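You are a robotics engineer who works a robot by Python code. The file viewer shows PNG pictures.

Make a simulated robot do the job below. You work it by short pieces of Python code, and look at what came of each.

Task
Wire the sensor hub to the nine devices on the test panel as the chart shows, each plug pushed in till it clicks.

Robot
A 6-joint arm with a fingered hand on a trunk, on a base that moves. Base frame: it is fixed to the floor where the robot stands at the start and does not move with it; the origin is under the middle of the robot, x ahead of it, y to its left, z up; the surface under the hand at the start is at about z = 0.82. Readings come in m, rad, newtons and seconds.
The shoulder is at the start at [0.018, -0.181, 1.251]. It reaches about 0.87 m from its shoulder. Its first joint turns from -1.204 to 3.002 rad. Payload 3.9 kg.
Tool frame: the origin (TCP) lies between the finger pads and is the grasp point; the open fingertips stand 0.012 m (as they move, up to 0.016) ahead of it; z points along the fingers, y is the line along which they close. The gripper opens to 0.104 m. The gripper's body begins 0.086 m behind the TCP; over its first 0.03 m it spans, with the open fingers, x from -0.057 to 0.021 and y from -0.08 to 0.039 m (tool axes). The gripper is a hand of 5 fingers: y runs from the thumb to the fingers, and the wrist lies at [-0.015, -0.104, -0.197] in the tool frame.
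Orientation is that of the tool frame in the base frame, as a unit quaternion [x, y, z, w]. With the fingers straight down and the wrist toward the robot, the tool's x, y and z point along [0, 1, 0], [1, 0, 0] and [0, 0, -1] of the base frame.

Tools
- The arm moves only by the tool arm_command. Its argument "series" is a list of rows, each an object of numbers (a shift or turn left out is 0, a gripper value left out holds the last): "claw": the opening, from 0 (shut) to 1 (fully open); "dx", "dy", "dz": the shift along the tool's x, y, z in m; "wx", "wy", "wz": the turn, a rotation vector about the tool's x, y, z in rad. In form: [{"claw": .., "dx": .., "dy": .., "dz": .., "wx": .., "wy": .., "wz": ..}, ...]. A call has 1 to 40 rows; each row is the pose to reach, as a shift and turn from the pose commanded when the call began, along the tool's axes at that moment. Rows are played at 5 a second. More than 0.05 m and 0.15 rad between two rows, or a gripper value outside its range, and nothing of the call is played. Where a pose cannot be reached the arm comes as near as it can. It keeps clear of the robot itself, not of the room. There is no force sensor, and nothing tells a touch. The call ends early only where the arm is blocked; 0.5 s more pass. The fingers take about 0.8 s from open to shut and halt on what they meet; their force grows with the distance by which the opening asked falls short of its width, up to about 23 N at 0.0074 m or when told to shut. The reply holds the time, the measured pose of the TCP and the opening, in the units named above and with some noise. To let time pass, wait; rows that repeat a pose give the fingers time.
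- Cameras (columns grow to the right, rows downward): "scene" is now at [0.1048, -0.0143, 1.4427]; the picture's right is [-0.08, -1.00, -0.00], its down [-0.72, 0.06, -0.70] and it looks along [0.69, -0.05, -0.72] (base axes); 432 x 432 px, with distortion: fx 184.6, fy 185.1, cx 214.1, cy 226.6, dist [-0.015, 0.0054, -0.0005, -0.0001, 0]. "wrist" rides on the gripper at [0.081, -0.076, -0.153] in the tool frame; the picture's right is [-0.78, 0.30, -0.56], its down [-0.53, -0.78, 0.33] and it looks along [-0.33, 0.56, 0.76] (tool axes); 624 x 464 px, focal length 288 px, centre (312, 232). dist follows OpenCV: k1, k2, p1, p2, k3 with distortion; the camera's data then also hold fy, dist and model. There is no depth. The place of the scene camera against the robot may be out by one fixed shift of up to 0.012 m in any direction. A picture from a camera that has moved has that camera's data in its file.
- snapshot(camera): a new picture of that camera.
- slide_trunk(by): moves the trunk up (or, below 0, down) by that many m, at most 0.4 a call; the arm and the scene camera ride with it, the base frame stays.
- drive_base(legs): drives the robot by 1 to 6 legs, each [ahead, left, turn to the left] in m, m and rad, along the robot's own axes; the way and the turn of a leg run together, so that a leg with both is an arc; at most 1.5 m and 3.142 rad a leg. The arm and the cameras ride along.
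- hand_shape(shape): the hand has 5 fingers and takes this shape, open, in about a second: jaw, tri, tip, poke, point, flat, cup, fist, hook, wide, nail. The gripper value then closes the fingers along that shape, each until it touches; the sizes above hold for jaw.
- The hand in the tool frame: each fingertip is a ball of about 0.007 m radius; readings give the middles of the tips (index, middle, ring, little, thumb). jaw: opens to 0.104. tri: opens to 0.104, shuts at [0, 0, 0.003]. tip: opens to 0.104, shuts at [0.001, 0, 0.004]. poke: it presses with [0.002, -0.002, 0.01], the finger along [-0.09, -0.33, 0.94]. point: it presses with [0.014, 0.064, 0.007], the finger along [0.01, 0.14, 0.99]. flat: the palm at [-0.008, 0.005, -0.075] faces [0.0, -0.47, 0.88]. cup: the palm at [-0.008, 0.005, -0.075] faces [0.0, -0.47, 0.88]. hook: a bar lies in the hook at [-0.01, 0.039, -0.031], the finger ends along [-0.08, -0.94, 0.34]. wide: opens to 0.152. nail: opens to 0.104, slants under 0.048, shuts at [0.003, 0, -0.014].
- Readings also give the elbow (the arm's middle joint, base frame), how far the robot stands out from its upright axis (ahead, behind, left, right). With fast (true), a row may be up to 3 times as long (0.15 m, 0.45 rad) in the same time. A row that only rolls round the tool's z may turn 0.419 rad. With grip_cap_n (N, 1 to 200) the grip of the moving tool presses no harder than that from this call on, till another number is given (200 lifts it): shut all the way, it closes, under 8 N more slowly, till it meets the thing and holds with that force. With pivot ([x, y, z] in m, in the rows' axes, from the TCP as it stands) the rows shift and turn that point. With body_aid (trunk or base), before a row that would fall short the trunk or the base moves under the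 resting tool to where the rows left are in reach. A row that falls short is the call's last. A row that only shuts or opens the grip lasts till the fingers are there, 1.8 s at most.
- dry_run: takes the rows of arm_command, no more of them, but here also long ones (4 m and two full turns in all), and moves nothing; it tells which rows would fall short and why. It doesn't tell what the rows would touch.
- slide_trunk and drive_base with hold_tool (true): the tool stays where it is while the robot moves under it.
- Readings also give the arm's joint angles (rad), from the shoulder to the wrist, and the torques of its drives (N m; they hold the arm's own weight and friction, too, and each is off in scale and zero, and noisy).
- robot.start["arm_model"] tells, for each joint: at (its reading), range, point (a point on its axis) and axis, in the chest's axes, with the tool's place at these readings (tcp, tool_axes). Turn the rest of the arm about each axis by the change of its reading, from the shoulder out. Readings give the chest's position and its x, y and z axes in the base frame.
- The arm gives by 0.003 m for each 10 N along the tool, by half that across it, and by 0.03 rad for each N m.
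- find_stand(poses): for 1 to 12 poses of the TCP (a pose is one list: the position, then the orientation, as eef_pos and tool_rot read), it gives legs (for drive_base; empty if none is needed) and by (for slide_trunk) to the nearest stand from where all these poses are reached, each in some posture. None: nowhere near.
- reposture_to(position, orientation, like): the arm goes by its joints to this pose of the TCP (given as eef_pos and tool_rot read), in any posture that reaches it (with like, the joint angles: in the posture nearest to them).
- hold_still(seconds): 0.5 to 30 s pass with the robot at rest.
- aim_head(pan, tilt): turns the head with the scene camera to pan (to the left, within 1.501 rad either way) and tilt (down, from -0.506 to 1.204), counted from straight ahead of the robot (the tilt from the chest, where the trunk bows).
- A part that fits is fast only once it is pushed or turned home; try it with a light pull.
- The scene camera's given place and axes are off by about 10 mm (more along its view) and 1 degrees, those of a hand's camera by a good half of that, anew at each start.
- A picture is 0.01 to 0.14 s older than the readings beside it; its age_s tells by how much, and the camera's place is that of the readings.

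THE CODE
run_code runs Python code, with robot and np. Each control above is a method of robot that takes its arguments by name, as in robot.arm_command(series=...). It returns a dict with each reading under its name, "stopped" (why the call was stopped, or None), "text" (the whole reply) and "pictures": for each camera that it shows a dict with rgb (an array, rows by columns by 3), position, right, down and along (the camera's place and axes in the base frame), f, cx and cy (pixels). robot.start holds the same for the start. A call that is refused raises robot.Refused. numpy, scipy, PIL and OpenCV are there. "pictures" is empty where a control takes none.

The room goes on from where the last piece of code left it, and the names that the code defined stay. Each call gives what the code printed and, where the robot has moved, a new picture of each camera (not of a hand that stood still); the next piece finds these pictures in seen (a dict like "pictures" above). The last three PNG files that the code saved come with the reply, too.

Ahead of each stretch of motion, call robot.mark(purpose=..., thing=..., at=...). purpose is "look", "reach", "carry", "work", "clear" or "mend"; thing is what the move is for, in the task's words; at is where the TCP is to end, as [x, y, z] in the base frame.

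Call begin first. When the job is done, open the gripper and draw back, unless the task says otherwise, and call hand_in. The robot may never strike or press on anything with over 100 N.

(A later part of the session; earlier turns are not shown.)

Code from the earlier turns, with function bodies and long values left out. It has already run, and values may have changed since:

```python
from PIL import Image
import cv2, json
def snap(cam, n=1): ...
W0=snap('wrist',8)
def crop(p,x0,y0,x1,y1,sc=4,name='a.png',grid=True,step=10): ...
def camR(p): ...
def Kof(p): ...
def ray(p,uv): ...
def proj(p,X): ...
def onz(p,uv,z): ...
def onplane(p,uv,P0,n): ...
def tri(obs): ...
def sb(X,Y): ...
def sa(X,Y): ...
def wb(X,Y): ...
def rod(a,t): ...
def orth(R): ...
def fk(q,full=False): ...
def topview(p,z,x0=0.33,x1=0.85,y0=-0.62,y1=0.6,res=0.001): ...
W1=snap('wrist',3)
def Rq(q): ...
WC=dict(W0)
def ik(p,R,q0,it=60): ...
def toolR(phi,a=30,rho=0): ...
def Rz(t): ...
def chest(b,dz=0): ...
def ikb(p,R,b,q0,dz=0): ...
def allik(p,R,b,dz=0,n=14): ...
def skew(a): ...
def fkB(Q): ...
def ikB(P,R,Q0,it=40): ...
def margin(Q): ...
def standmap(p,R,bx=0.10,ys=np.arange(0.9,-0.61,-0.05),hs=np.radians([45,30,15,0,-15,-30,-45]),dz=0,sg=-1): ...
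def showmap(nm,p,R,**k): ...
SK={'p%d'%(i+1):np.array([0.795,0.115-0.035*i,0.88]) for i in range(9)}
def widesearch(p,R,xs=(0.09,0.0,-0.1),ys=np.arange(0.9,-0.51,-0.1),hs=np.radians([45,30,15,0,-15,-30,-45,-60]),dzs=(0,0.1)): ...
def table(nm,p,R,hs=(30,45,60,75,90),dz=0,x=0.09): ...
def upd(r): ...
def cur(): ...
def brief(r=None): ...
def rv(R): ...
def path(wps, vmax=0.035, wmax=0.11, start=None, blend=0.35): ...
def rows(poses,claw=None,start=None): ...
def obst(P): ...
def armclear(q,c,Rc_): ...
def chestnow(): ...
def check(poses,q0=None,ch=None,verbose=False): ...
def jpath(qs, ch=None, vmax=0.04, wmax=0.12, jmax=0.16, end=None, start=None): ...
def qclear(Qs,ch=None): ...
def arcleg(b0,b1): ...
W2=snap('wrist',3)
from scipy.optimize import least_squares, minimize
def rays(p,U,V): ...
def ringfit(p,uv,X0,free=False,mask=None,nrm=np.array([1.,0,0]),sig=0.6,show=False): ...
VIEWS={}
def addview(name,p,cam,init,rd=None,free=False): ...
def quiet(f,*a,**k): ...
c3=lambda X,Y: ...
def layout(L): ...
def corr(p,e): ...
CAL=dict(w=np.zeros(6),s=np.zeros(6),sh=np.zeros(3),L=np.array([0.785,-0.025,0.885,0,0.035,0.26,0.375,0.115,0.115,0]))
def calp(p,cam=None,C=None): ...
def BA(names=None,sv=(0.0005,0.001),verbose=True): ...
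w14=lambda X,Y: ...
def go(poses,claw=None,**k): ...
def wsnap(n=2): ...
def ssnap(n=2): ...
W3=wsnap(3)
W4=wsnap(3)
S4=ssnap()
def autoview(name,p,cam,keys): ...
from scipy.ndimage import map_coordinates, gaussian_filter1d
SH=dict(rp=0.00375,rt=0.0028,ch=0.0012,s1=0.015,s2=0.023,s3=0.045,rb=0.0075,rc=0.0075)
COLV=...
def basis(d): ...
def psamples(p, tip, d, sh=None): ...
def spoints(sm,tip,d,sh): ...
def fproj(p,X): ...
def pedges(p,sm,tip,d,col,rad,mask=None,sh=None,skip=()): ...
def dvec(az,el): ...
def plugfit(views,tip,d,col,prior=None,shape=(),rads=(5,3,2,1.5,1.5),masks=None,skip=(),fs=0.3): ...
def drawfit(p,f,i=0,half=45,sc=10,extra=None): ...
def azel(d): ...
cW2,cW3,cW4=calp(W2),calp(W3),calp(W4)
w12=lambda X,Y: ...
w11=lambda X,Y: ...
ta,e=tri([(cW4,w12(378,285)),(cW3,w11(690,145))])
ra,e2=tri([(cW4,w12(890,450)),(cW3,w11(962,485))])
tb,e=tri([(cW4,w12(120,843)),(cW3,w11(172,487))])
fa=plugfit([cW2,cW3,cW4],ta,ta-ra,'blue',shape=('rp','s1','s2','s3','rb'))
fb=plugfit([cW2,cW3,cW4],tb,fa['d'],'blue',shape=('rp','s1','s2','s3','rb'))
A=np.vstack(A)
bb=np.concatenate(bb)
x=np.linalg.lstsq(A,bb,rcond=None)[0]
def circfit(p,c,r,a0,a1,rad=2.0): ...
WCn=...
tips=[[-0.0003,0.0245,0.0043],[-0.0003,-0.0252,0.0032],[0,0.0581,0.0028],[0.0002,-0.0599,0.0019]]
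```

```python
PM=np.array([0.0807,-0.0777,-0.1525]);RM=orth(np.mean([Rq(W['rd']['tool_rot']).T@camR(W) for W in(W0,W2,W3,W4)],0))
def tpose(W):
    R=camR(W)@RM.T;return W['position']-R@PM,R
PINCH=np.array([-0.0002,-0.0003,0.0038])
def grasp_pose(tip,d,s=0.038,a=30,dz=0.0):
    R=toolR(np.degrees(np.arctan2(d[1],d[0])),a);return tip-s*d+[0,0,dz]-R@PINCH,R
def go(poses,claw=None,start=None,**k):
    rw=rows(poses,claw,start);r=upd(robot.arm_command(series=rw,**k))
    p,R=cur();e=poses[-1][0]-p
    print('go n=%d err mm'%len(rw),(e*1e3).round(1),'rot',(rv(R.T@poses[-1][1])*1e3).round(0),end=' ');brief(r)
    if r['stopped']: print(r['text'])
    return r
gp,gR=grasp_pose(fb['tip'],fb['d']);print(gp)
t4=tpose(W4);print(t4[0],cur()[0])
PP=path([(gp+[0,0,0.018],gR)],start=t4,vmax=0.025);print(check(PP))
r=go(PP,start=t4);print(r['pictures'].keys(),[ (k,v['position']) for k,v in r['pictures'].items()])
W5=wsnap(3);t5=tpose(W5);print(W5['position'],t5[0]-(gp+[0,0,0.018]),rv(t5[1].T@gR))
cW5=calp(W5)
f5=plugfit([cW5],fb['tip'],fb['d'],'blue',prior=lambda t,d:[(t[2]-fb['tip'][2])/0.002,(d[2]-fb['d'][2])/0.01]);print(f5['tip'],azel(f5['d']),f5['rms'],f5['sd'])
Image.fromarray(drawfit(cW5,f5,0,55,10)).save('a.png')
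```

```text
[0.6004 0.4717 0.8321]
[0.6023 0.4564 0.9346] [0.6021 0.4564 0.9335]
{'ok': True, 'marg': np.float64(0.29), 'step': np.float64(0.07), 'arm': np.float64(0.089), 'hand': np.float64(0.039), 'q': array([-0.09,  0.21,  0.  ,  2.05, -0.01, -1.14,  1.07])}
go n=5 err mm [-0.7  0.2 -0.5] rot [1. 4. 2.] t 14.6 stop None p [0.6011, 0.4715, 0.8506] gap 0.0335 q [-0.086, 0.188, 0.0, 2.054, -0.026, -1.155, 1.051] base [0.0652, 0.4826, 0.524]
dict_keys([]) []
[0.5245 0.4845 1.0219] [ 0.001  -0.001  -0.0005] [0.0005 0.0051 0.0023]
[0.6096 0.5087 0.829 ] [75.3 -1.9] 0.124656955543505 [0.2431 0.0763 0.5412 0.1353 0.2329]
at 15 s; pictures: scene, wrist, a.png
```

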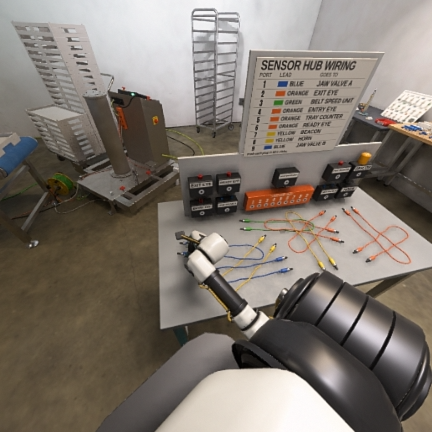

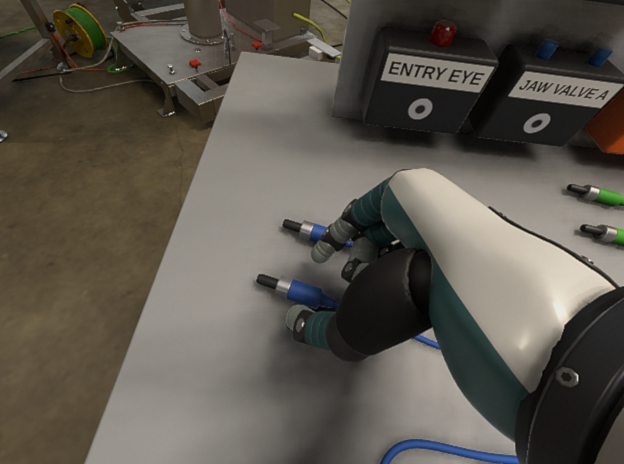

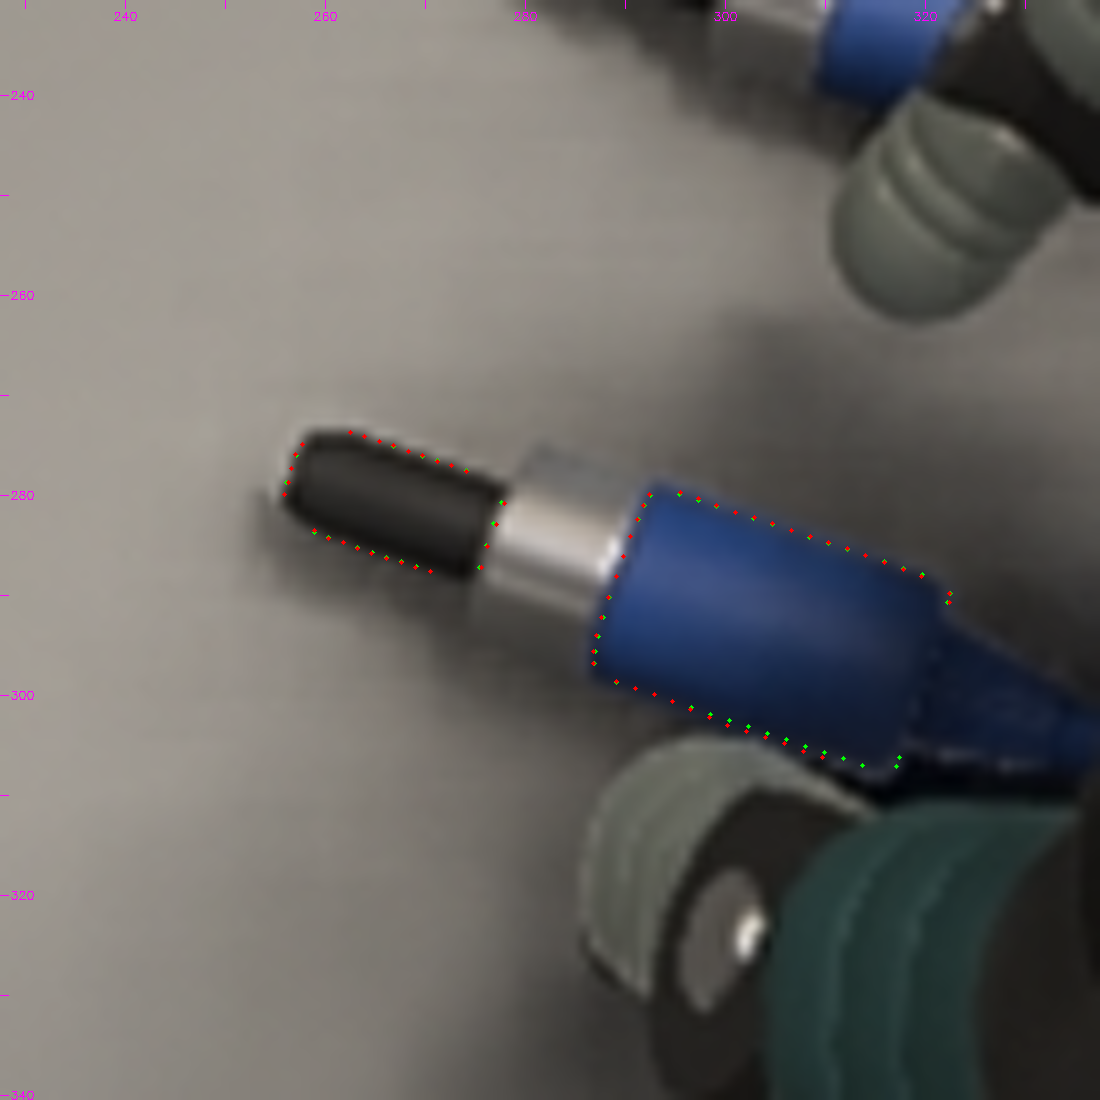

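```python
autoview('W5',W5,'w',['entry','jva'])
gp,gR=grasp_pose(f5['tip'],f5['d']);gp[2]-=0.001;print(gp)
PP=path([(gp,gR)],start=t5,vmax=0.009)
r=go(PP,start=t5);W6=wsnap(2);t6=tpose(W6);print(t6[0]-gp,rv(t6[1].T@gR),r['fingertips'],r['joint torques'])
cW6=calp(W6)
f6=plugfit([cW6],f5['tip'],f5['d'],'blue',prior=lambda t,d:[(t[2]-fb['tip'][2])/0.002,(d[2]-fb['d'][2])/0.01]);print(f6['tip'],azel(f6['d']),f6['rms'],f6['sd'])
print('in tool',t6[1].T@(f6['tip']-0.038*f6['d']-t6[0]),t6[1].T@f6['d'])
Image.fromarray(drawfit(cW6,f6,0,55,10)).save('a.png')
```

```text
W5 entry [419.7  108.84] [0.2 0.6] [] 5.6 100
W5 jva [536.23 123.06] [-0.1  0.4] [] 6.2 105
[0.5998 0.4702 0.8326]
go n=2 err mm [ 2.4 -1.1 -0.9] rot [-1. -9. -1.] t 15.4 stop None p [0.5974, 0.4713, 0.8335] gap 0.0335 q [-0.106, 0.176, 0.0, 2.019, -0.038, -1.093, 1.066] base [0.0652, 0.4826, 0.524]
[-0.      0.0018 -0.    ] [-0.0023 -0.0089 -0.0006] [[-0.0003, 0.0245, 0.0043], [-0.0089, -0.0039, -0.0471], [-0.0252, -0.0074, -0.0553], [-0.0378, -0.0086, -0.0604], [-0.0003, -0.0252, 0.0032]] [5.98, 3.2, -0.61, 6.41, -1.04, 0.91, 0.12]
[0.6103 0.5099 0.8275] [75.4 -1.7] 0.11936504959413097 [0.2065 0.0654 0.414  0.1207 0.2013]
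in tool [-0.0009  0.0006  0.004 ] [ 0.846  -0.0007  0.5332]
at 15 s; pictures: scene, wrist, a.png
```

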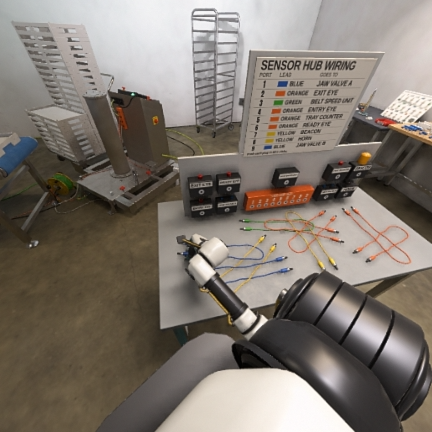

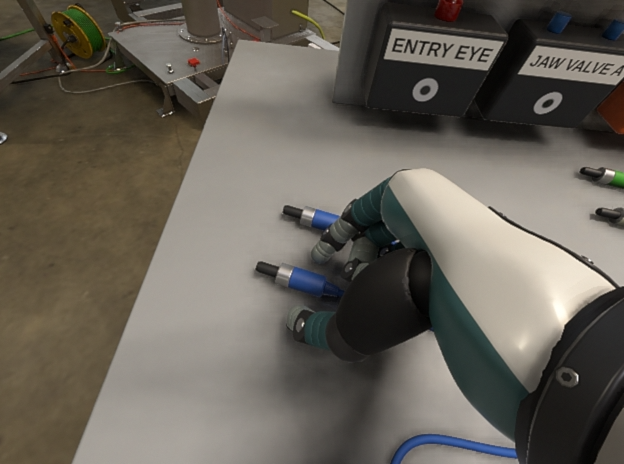

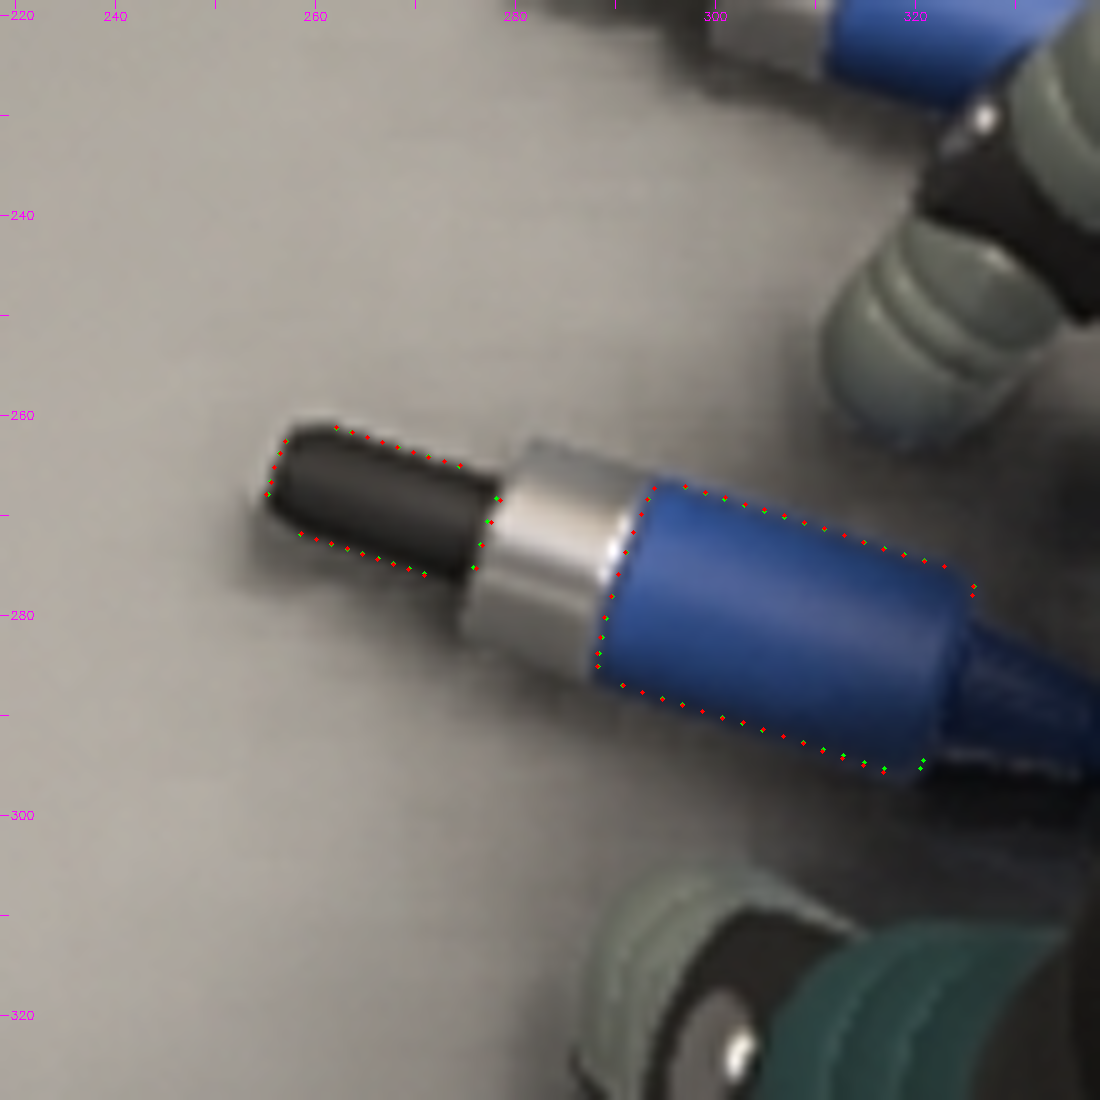

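```python
r=upd(robot.arm_command(series=[dict(claw=0.16),dict(claw=0.0)]));print(r['text'])
W7=wsnap(3);t7=tpose(W7);print(t7[0]-gp,rv(t7[1].T@gR))
cW7=calp(W7)
f7=plugfit([cW7],f6['tip'],f6['d'],'blue',prior=lambda t,d:[(t[2]-fb['tip'][2])/0.002,(d[2]-fb['d'][2])/0.01]);print(f7['tip'],azel(f7['d']),f7['rms'],f7['sd'])
print('in tool',t7[1].T@(f7['tip']-0.038*f7['d']-t7[0]),t7[1].T@f7['d'])
Image.fromarray(drawfit(cW7,f7,0,55,10)).save('a.png')
```

```text
time_s: 17.4
eef_pos: [0.5995, 0.4723, 0.8382]
tool_rot: [0.764, 0.589, 0.21, -0.16]
finger_gap: 0.0095
shape: tip
fingertips: [[0.0021, 0.0071, 0.0017], [-0.0098, -0.0036, -0.0527], [-0.0255, -0.0071, -0.0604], [-0.0353, -0.0066, -0.066], [-0.0003, -0.0065, 0.0001]]
joint angles: [-0.101, 0.18, 0.0, 2.026, -0.035, -1.103, 1.066]
joint torques: [2.83, 2.98, -0.15, 3.79, -0.64, -0.78, -0.18]
elbow: [0.1928, 0.2779, 0.9219]
joints allow a turn about the tool's z of: [1.222, -3.142]
trunk travel left (down, up): [-0.354, 0.103]
robot x, y, heading: [0.0652, 0.4827, 0.524]
stands out: [0.479, 0.308, 0.284, 0.362]
chest position: [0.0479, 0.4693, 1.2503]
chest axes: [[0.8637, 0.5031, -0.0295], [-0.5033, 0.8641, 0.0018], [0.0264, 0.0133, 0.9996]]
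head pan, tilt: [-0.75, 0.78]
[0.0011 0.0009 0.006 ] [ 0.0005 -0.0105  0.0008]
[0.611  0.5064 0.829 ] [68.1 -1.8] 0.4726372755771008 [0.6445 0.1883 1.4213 0.3664 0.3274]
in tool [-0.0051 -0.004   0.0068] [0.8374 0.1248 0.5321]
at 18 s; pictures: scene, wrist, a.png
```

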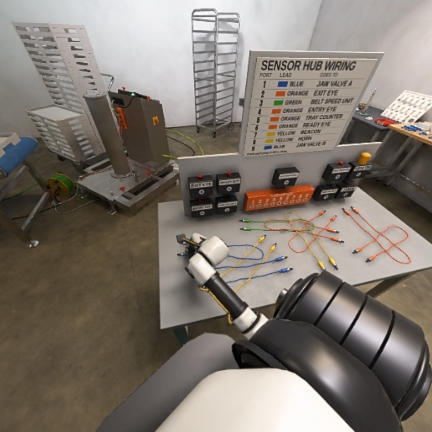

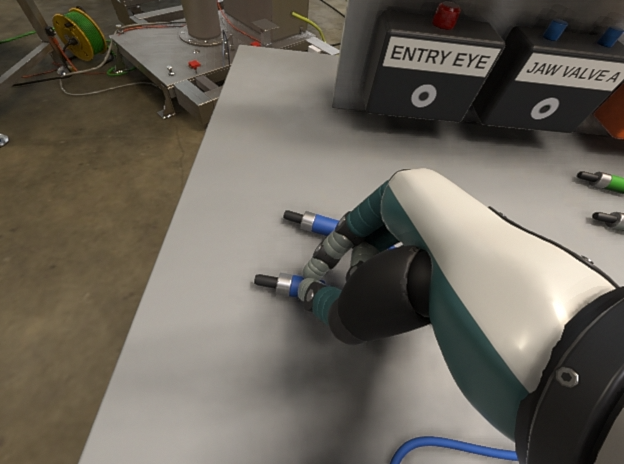

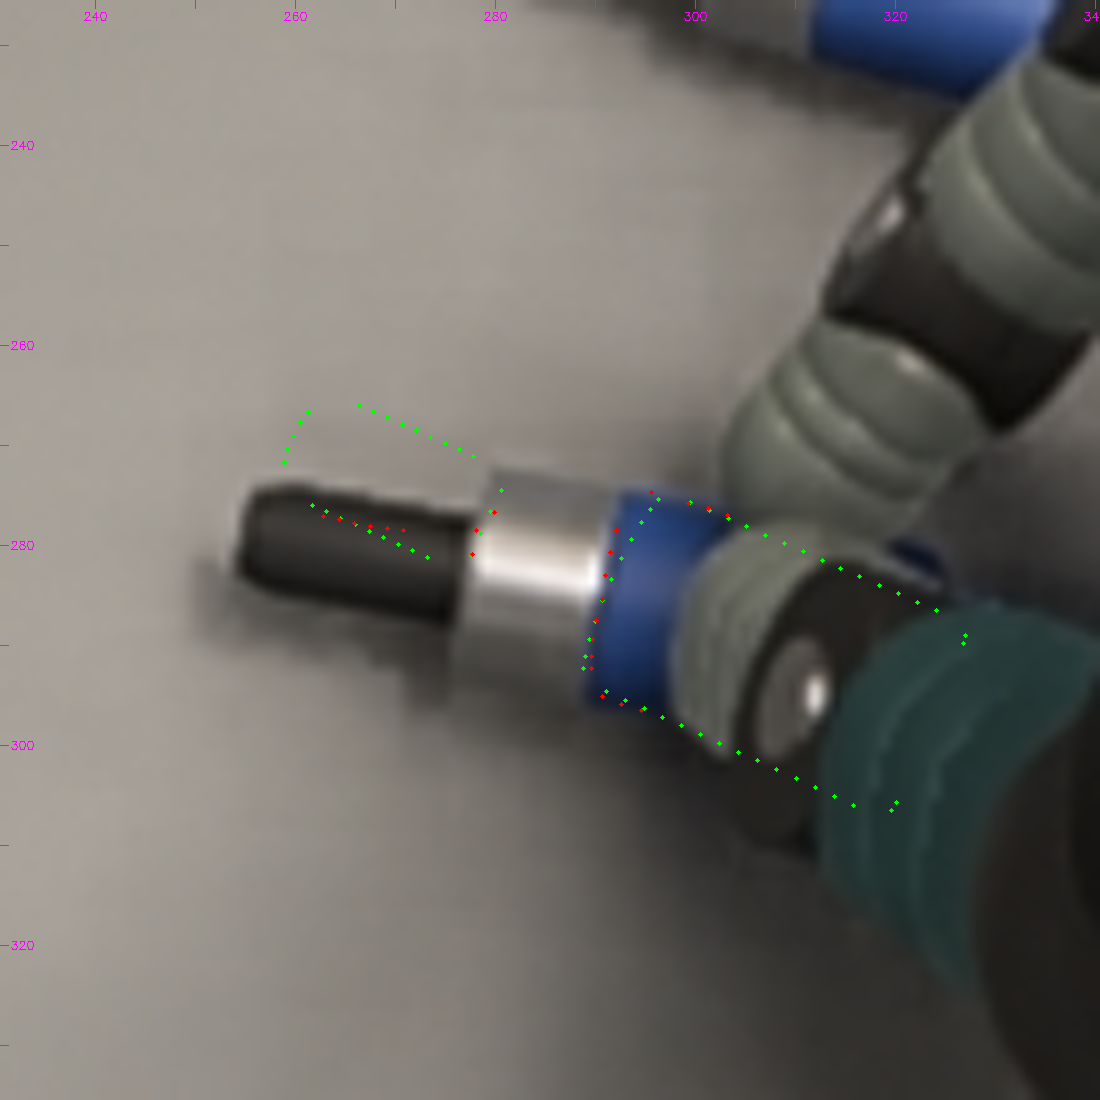

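```python
robot.mark(purpose='mend',thing='blue lead plug',at=[0.6,0.47,0.83])
r=upd(robot.arm_command(series=[dict(claw=0.28)]));brief();print(r['fingertips'],r['joint torques'])
W8=wsnap(3);t8=tpose(W8);print(t8[0]-gp,rv(t8[1].T@gR))
WZ=[0.0012,0.001]
def BA(names=None,sv=(0.0007,0.002),verbose=True):
    names=names or list(VIEWS);n=len(names)
    def unpack(x): return dict(w=x[:6],s=x[6:12],sh=x[12:15],L=np.r_[x[15:19],0.036,0.27,0.39,0.12,0.12,0]),x[19:].reshape(n,6)
    def res(x,det=False):
        C,E=unpack(x);SKs=layout(C['L']);out=[];D={}
        for nm,e in zip(names,E):
            V=VIEWS[nm];q=corr(calp(V['p'],V['cam'],C),e);ks=list(V['ob'])
            if not ks: continue
            d=fproj(q,np.array([SKs[k] for k in ks]))-np.array([V['ob'][k] for k in ks]);D[nm]=d
            out.append(d.ravel()/0.12)
        out+=[C['w'][:3]/0.005,C['w'][3:]/0.01,C['s'][:3]/0.01,C['s'][3:]/0.017,C['sh']/0.006,(E[:,:3]/sv[0]).ravel(),(E[:,3:]/sv[1]).ravel(),[(C['w'][2]-WZ[0])/WZ[1]]]
        return D if det else np.concatenate(out)
    x0=np.r_[CAL['w'],CAL['s'],CAL['sh'],CAL['L'][:4],np.zeros(6*n)]
    s=least_squares(res,x0,x_scale=0.001,loss='soft_l1',f_scale=2.0)
    C,E=unpack(s.x);CAL.update(C);SK.update(layout(C['L']))
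    sd=np.sqrt(np.diag(np.linalg.inv(s.jac.T@s.jac)))
    print('w',(C['w']*1e3).round(1),(sd[:6]*1e3).round(1),'L',C['L'][:4],(sd[15:19]*1e3).round(1))
    if verbose:
        print('s',C['s']*1e3,'sh',C['sh']*1e3)
        for (nm,d),e in zip(res(s.x,True).items(),E): print(nm,len(d),'rms',np.sqrt((d**2).mean()).round(2),(e*1e3).round(1))
    return s
quiet(autoview,'W6',W6,'w',['entry','jva']);quiet(autoview,'W8',W8,'w',['entry','jva']);BA();
def coarse(p,tip,d,col,rng_px=14,angs=range(-24,25,3),mask=None,n=None):
    # search image shift and yaw (about n) for the best match of pin and body
    im=p['rgb'].astype(float);L=cv2.GaussianBlur(im.mean(2),(0,0),0.7);Cc=cv2.GaussianBlur(im@COLV[col],(0,0),0.7);best=(-1e9,)
    n=np.array([0,0,1.]) if n is None else n;mid=tip-0.025*d
    dx,dy=np.meshgrid(np.arange(-rng_px,rng_px+1),np.arange(-rng_px,rng_px+1));dx=dx.ravel();dy=dy.ravel()
    for a in angs:
        dd=rod(n,np.radians(a))@d;t=mid+0.025*dd;sm=psamples(p,t,dd);uv=fproj(p,spoints(sm,t,dd,SH));sc=np.zeros(len(dx))
        for x,q in zip(sm,uv):
            F=-L if x[0] in('pin','tip','base') else Cc;nn=x[4]*1.3
            g=map_coordinates(F,[q[1]+dy-nn[1],q[0]+dx-nn[0]],order=1,mode='nearest')-map_coordinates(F,[q[1]+dy+nn[1],q[0]+dx+nn[0]],order=1,mode='nearest')
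            sc+=np.clip(g,-10,40)
        j=sc.argmax()
        if sc[j]>best[0]: best=(sc[j],dd,fproj(p,mid[None])[0]+[dx[j],dy[j]])
    m=onplane(p,best[2],mid,n);return m+0.025*best[1],best[1],best[0]
def tablefit(W,tip,d,col,zt,sz=0.002,**k):
    cW=calp(W);t,dd,sc=coarse(cW,np.array(tip),np.array(d),col,**k)
    f=plugfit([cW],t,dd,col,prior=lambda t,d:[(t[2]-0.03*d[2]-zt)/sz,(d[2]+0.03)/0.015],rads=(2,1.5,1.5));f['cW']=cW
    tp=tpose(W);f['tt']=tp[1].T@(f['tip']-tp[0]);f['td']=tp[1].T@f['d']
    print('plug',f['tip'],azel(f['d']),'n',f['n'],'rms %.2f'%f['rms'],'sc %d'%sc,'| in tool mid',((f['tt']-0.038*f['td'])*1e3).round(1),f['td'].round(3));return f
f6=tablefit(W6,f6['tip'],f6['d'],'blue',0.826,0.005)
f8=tablefit(W8,f6['tip'],f6['d'],'blue',0.826,0.005)
Image.fromarray(drawfit(f8['cW'],f8,0,55,10)).save('a.png')
```

```text
t 18.8 stop None p [0.5973, 0.4716, 0.8338] gap 0.0297 q [-0.103, 0.178, 0.0, 2.021, -0.037, -1.103, 1.065] base [0.0652, 0.4826, 0.524]
[[-0.0002, 0.0211, 0.0045], [-0.0091, -0.0038, -0.0479], [-0.0249, -0.0063, -0.0562], [-0.0369, -0.0076, -0.0624], [0.0004, -0.0236, 0.0029]] [7.46, 3.14, -0.02, 7.26, -0.93, 0.69, 0.07]
[-0.0004  0.0002  0.0008] [-0.0062 -0.0036 -0.0032]
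w [-1.   3.6  1.2  6.   3.6 -3.5] [1.1 1.  0.9 1.5 1.1 1.3] L [ 0.791  -0.0115  0.8666  0.0151] [1.2 1.  1.  1.5]
s [  2.5181   5.1246 -13.1339 -11.5567 -10.8045 -17.1655] sh [0.2328 2.9832 0.8497]
W0 9 rms 0.02 [ 0.3 -0.2 -0.3  1.3  1.2 -0.2]
W2 10 rms 0.04 [ 0.   0.4  0.1 -0.5 -0.5 -0.4]
S0 18 rms 0.04 [ 0.1  0.2 -0.5 -0.4  0.4 -0.2]
S1 12 rms 0.04 [ 0.  -0.   0.4  0.  -0.9  0.2]
S2 12 rms 0.04 [-0.  -0.1  0.1  0.1  0.1 -0.1]
W3 1 rms 0.01 [-0.4 -0.1  0.   0.4 -1.3  0.2]
W4 6 rms 0.04 [ 0.5 -0.   1.2 -1.7  0.  -0.5]
S4 16 rms 0.04 [-0.1 -0.  -0.   0.1  0.2 -0.2]
W5 2 rms 0.01 [-0.2  0.1  0.1 -0.3 -0.8  0.2]
W6 2 rms 0.01 [ 0.4 -0.  -0.4  0.5  1.6  0.4]
W8 2 rms 0.03 [-0.5 -0.1 -0.4  0.5 -0.1  0.2]
plug [0.6116 0.5105 0.8239] [75.4 -1.8] n 68 rms 0.12 sc 2479 | in tool mid [-1.9  1.8  7.6] [ 0.846 -0.001  0.534]
plug [0.6109 0.5105 0.8244] [78.8 -1.9] n 68 rms 0.12 sc 2349 | in tool mid [-0.6  3.3  8.5] [ 0.845 -0.061  0.531]
at 19 s; pictures: scene, wrist, a.png
```

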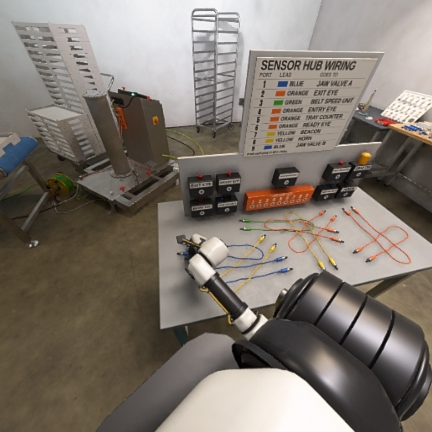

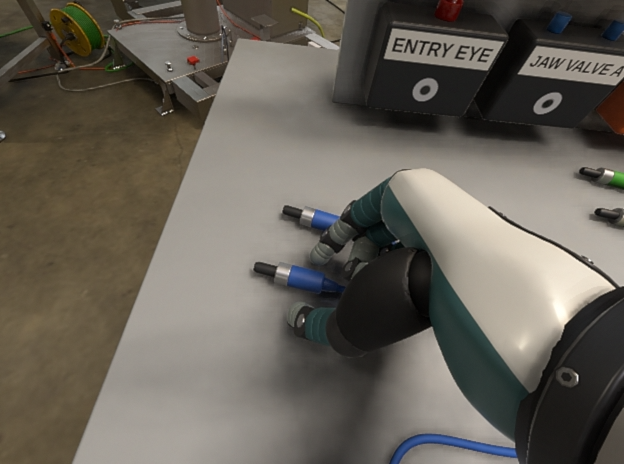

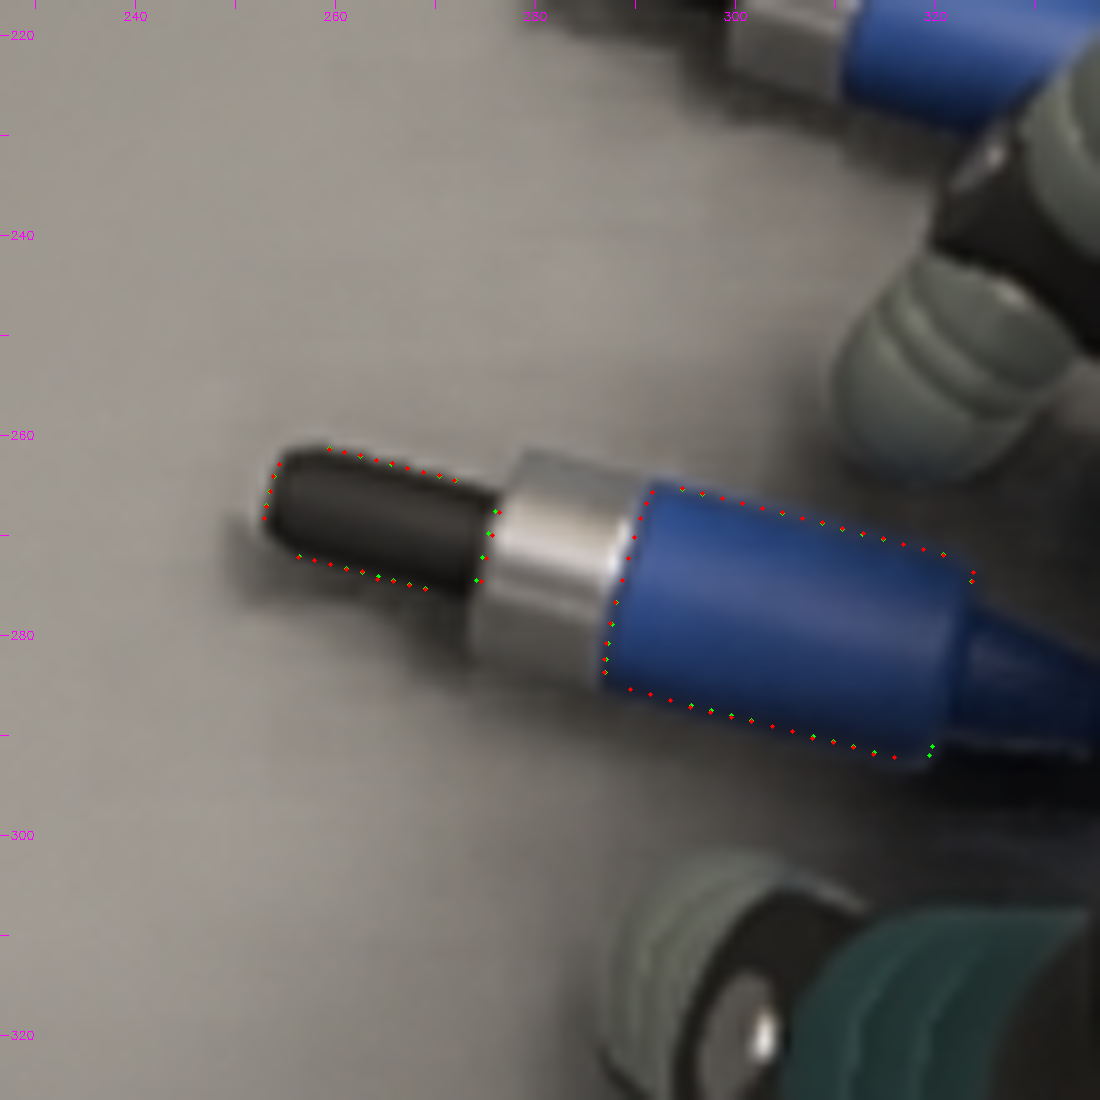

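```python
gp,gR=grasp_pose(f8['tip'],f8['d'],dz=-0.0012);print(gp,t8[0])
r=go([(gp+[0,0,0.003],gR),(gp,gR),(gp,gR)],start=t8);print(r['fingertips'],r['joint torques'])
W9=wsnap(2);t9=tpose(W9);print(t9[0]-gp,rv(t9[1].T@gR))
f9=tablefit(W9,f8['tip'],f8['d'],'blue',0.8255,0.005)
Image.fromarray(drawfit(f9['cW'],f9,0,55,10)).save('a.png')
```

```text
[0.6035 0.4715 0.8279] [0.5994 0.4705 0.8334]
go n=3 err mm [ 2.1 -1.5 -4.3] rot [ 1. -1.  5.] t 20.1 stop None p [0.6014, 0.473, 0.8322] gap 0.0299 q [-0.096, 0.215, 0.0, 2.002, 0.033, -1.077, 1.011] base [0.0652, 0.4826, 0.524]
[[-0.0002, 0.0211, 0.0045], [-0.0091, -0.0038, -0.0479], [-0.0253, -0.0071, -0.0554], [-0.0369, -0.0076, -0.0624], [0.0022, -0.0231, 0.0026]] [5.17, 3.62, 0.13, 3.93, -0.69, 0.08, -0.16]
[-0.0002  0.0011  0.0036] [ 0.0013 -0.0014  0.0039]
plug [0.6117 0.5118 0.8246] [78.  -1.7] n 65 rms 0.12 sc 2418 | in tool mid [-1.1  0.2  6. ] [0.85  0.017 0.526]
at 20 s; pictures: scene, wrist, a.png
```

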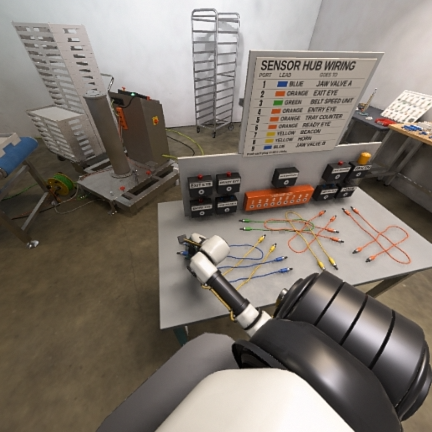

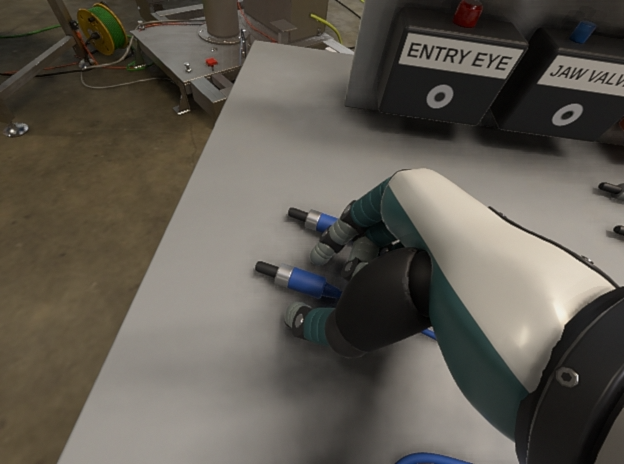

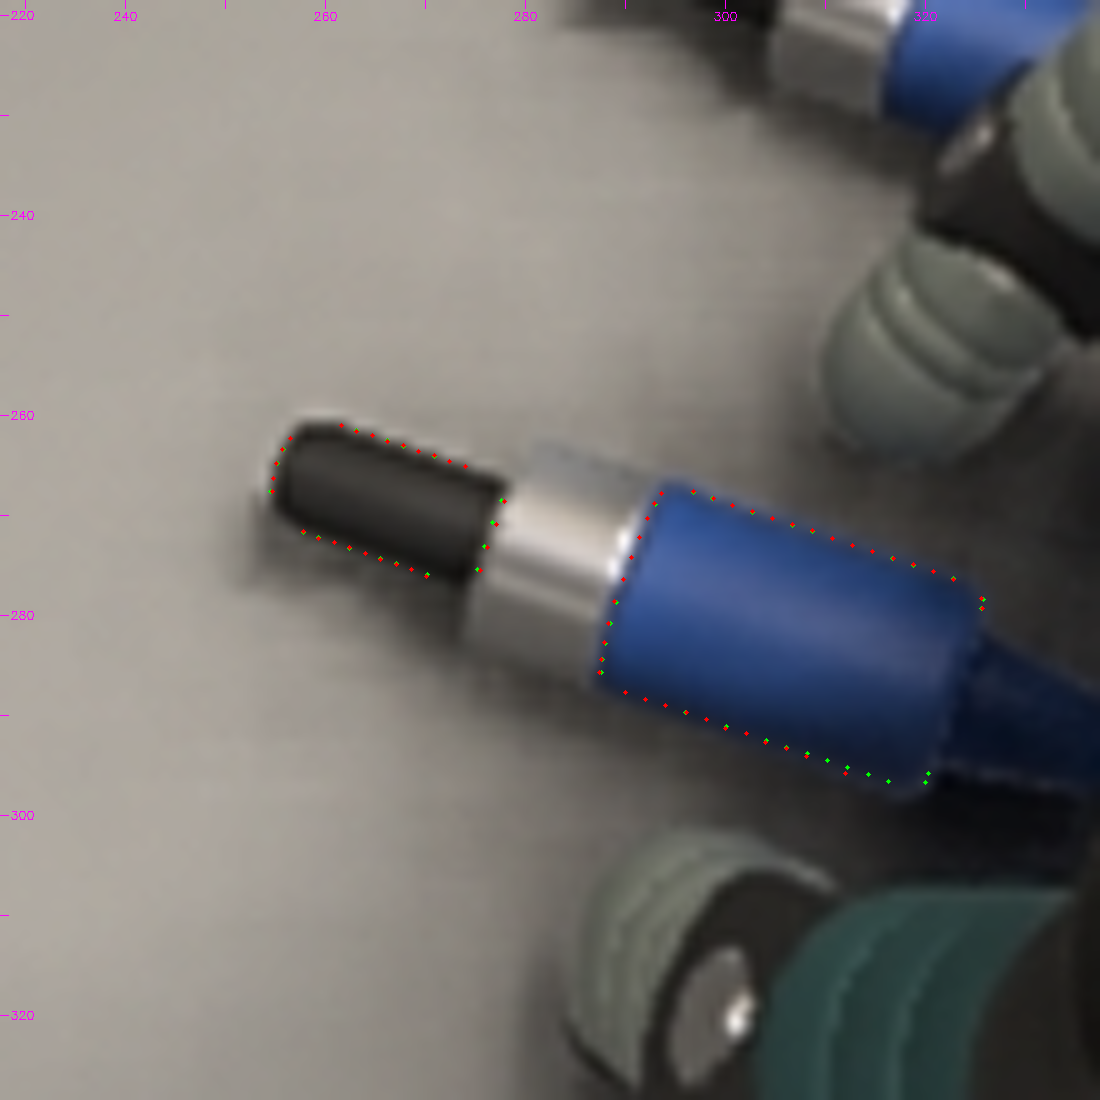

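```python
r=upd(robot.arm_command(series=[dict(claw=0.0)],grip_cap_n=8));brief();print(r['fingertips'],r['joint torques'])
W10=wsnap(3);t10=tpose(W10);print(t10[0]-gp,rv(t10[1].T@gR))
f10=tablefit(W10,f9['tip'],f9['d'],'blue',0.8255,0.003)
Image.fromarray(drawfit(f10['cW'],f10,0,55,10)).save('a.png')
```

```text
t 20.9 stop None p [0.604, 0.4728, 0.8323] gap 0.0137 q [-0.096, 0.215, 0.0, 2.002, 0.033, -1.075, 1.011] base [0.0652, 0.4827, 0.524]
[[-0.0007, 0.0141, 0.0036], [-0.0091, -0.0038, -0.0479], [-0.0253, -0.0071, -0.0554], [-0.0369, -0.0076, -0.0624], [0.0017, -0.016, 0.0032]] [4.41, 2.73, 0.07, 3.85, -0.68, -0.14, -0.11]
[0.0011 0.     0.0047] [ 0.0045 -0.0005  0.0065]
plug [0.6131 0.5106 0.8251] [78.3 -0.9] n 62 rms 0.19 sc 2225 | in tool mid [-1.7  0.4  6.9] [0.857 0.013 0.515]
at 21 s; pictures: scene, wrist, a.png
```

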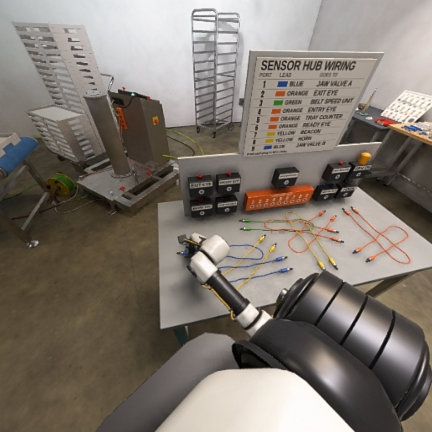

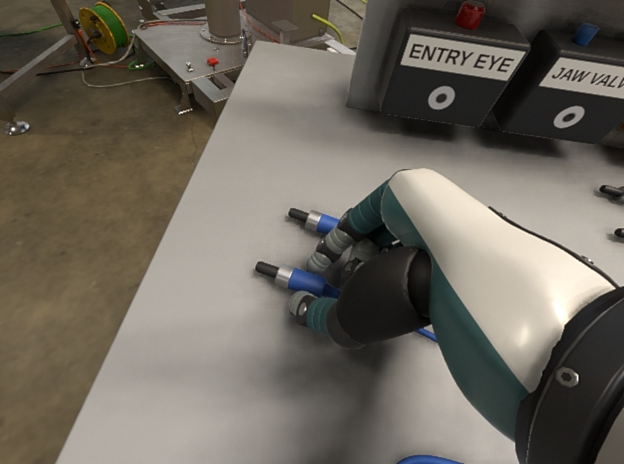

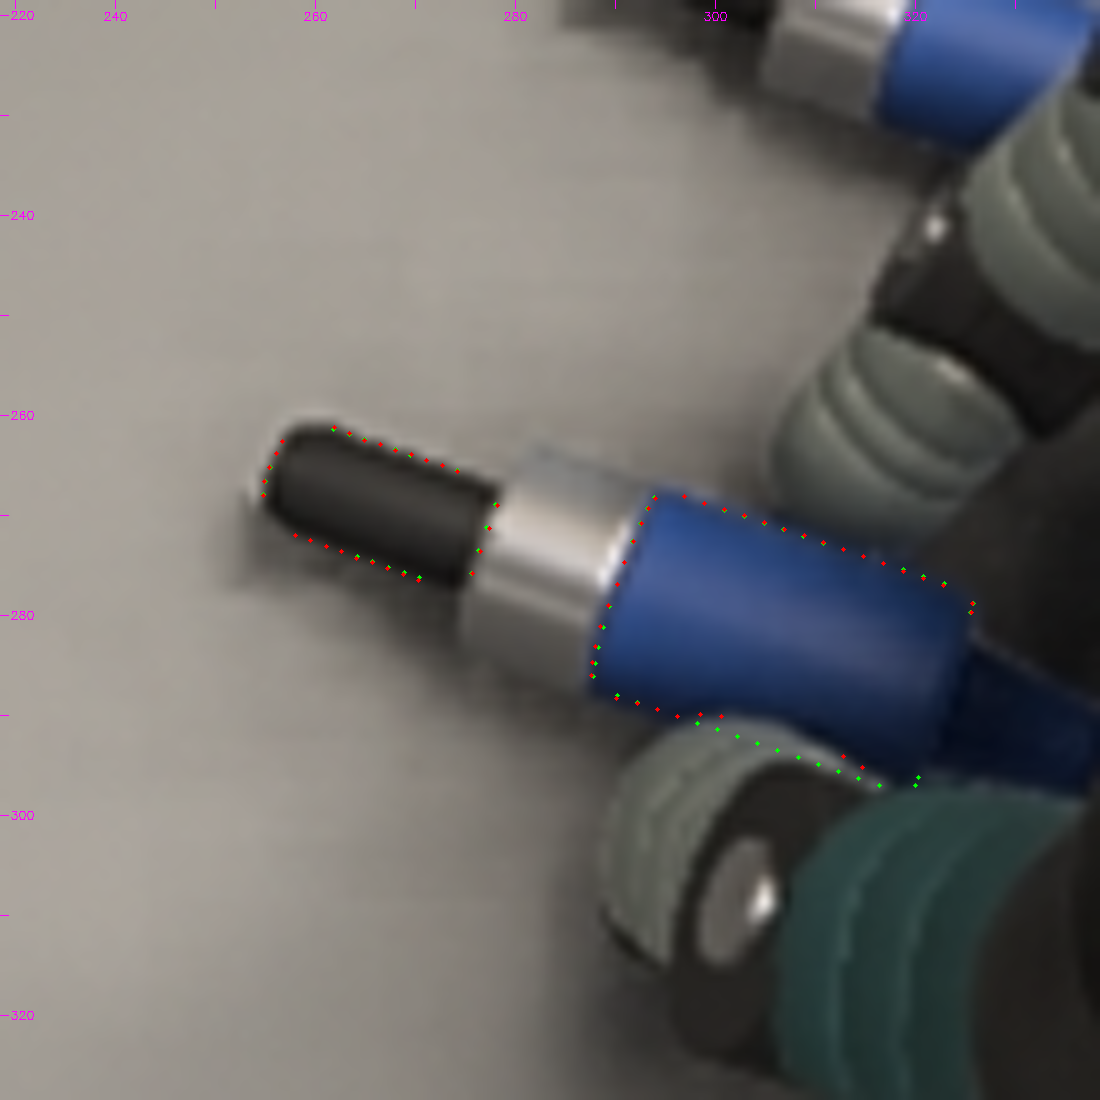

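```python
robot.mark(purpose='carry',thing='blue lead plug to jaw valve A',at=[0.76,0.26,0.87])
p0,R0=t10
r=go([(p0+[0,0,h],R0) for h in(0.006,0.014,0.024,0.036,0.046)],start=t10);print(r['fingertips'],r['joint torques'])
W11=wsnap(3);t11=tpose(W11)
def toolcam(W):
    q=dict(W);q['position']=PM.copy();q['right'],q['down'],q['along']=RM.T;return calp(q,'w')
def handmask():
    m=np.ones((464,624),np.uint8)
    cv2.fillPoly(m,[np.array([(286,310),(289,296),(297,289),(306,288),(318,294),(335,290),(345,270),(400,240),(624,200),(624,464),(300,464)])],0)
    return m>0
HM=handmask()
def handfit(W,tt,td,col,mid0=None,sm=0.0007,sy=0.03,search=True,mask=None,skip=(),rads=(2,1.5,1.5),quietly=False):
    c=toolcam(W);tt=np.array(tt);td=np.array(td);mid0=tt-0.038*td if mid0 is None else mid0;y0=td[1]
    if search:
        t,dd,sc=coarse(c,tt,td,col,rng_px=8,angs=range(-18,19,3),n=np.array([0,1.,0]))
    else: t,dd=tt,td
    f=plugfit([c],t,dd,col,prior=lambda t,d:[((t-0.038*d)[1]-mid0[1])/sm,(d[1]-y0)/sy],rads=rads,masks=[HM if mask is None else mask],skip=skip);f['cW']=c
    f['mid']=f['tip']-0.038*f['d']
    if not quietly: print('in hand tip',(f['tip']*1e3).round(1),'mid',(f['mid']*1e3).round(1),'d',f['d'].round(3),'tilt %.1f'%np.degrees(np.arctan2(f['d'][2],f['d'][0])),'n',f['n'],'rms %.2f'%f['rms'],'sd',f['sd'].round(2))
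    return f
h10=handfit(W10,f10['tt'],f10['td'],'blue',search=False)
h11=handfit(W11,f10['tt'],f10['td'],'blue')
h11b=handfit(W11,f10['tt'],f10['td'],'blue',sm=0.02,sy=0.5)
Image.fromarray(drawfit(h11['cW'],h11,0,55,10)).save('a.png')
```

```text
go n=5 err mm [ 2.6 -1.5  4.7] rot [-2.  3. -1.] t 22.3 stop None p [0.6019, 0.4731, 0.8738] gap 0.0095 q [-0.065, 0.243, 0.0, 2.11, 0.054, -1.218, 1.025] base [0.0652, 0.4827, 0.524]
[[0.0014, 0.0111, 0.0042], [-0.0077, -0.0028, -0.0555], [-0.0244, -0.0057, -0.0616], [-0.0368, -0.0068, -0.0677], [-0.0002, -0.0147, 0.0037]] [7.62, 4.67, 0.03, 6.56, -0.81, 0.65, 0.07]
in hand tip [30.9  0.9 26.4] mid [-1.7  0.4  6.9] d [0.859 0.012 0.512] tilt 30.8 n 57 rms 0.13 sd [0.16 0.21 0.45 0.1  0.3 ]
in hand tip [30.7 -1.5 26.9] mid [-2.7  0.4  8.9] d [ 0.879 -0.05   0.475] tilt 28.4 n 56 rms 0.15 sd [0.16 0.21 0.45 0.1  0.4 ]
in hand tip [30.7 -1.4 27.2] mid [-2.8  0.7  9.5] d [ 0.883 -0.055  0.466] tilt 27.8 n 56 rms 0.15 sd [0.17 0.22 0.49 0.11 0.44]
at 23 s; pictures: scene, wrist, a.png
```

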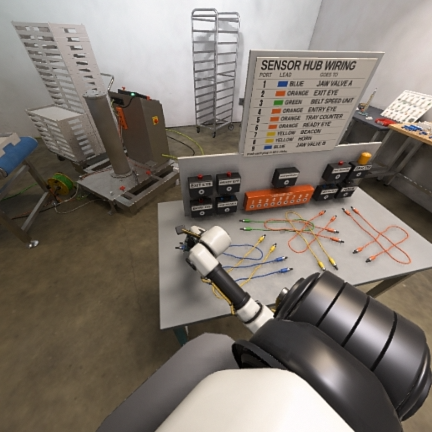

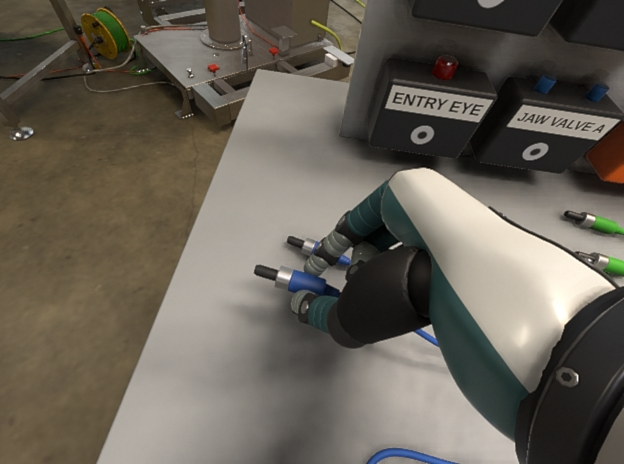

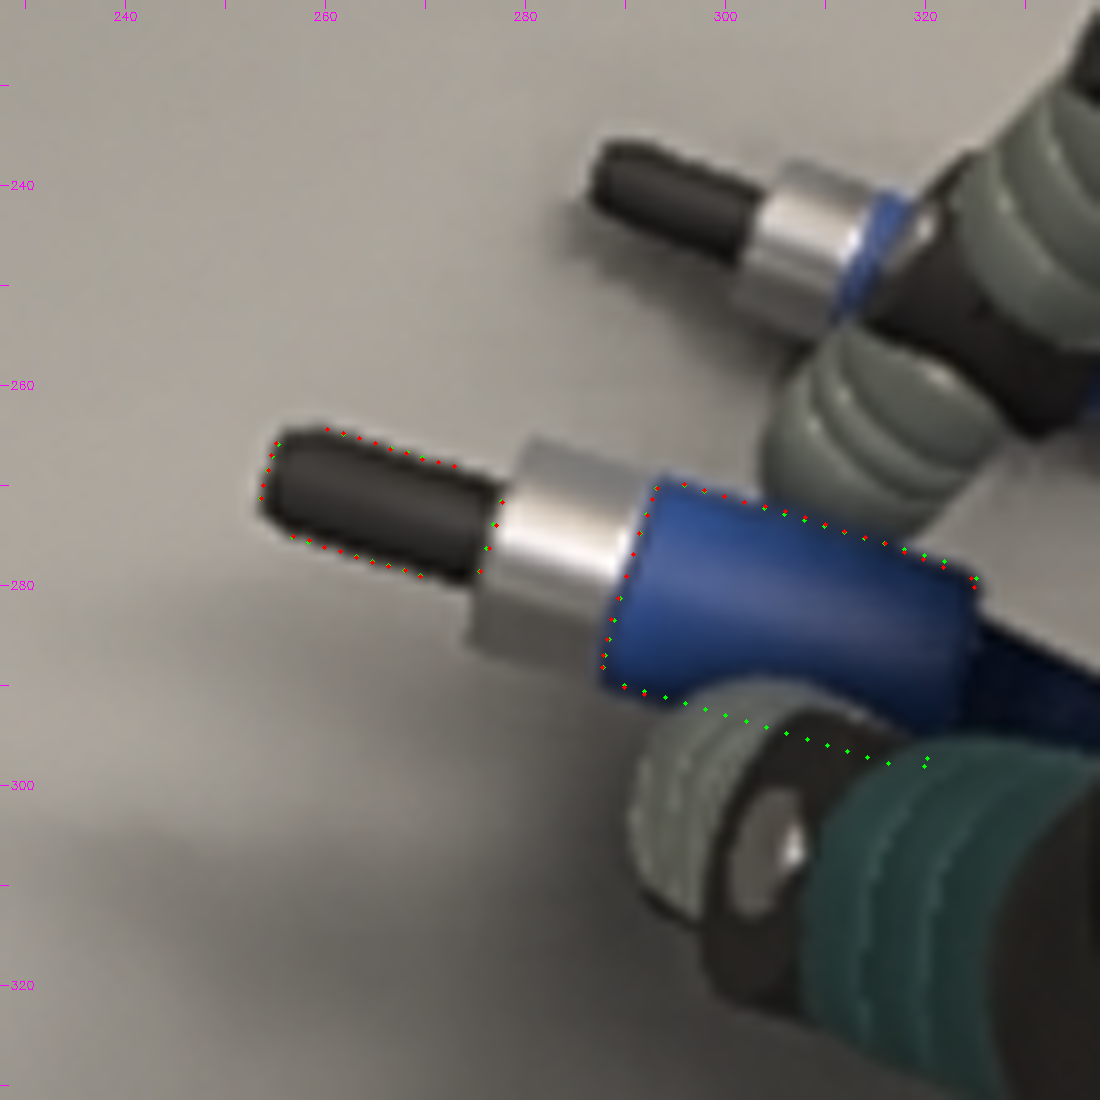

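```python
r=upd(robot.hold_still(seconds=1.5));brief();print(r['fingertips'])
W12=wsnap(3)
h12=handfit(W12,h11['tip'],h11['d'],'blue',sm=0.003,sy=0.1)
Image.fromarray(drawfit(h12['cW'],h12,0,55,10)).save('a.png')
```

```text
t 24.4 stop None p [0.6018, 0.4733, 0.8734] gap 0.0093 q [-0.065, 0.243, 0.0, 2.11, 0.054, -1.218, 1.025] base [0.0652, 0.4826, 0.524]
[[0.0014, 0.0111, 0.0042], [-0.0077, -0.0028, -0.0555], [-0.0244, -0.0057, -0.0616], [-0.0368, -0.0068, -0.0677], [0.0004, -0.0152, 0.0026]]
in hand tip [31.6  0.5 26.7] mid [-2.   0.3  8.9] d [0.883 0.007 0.47 ] tilt 28.0 n 57 rms 0.14 sd [0.16 0.23 0.49 0.12 0.41]
at 24 s; pictures: scene, wrist, a.png
```

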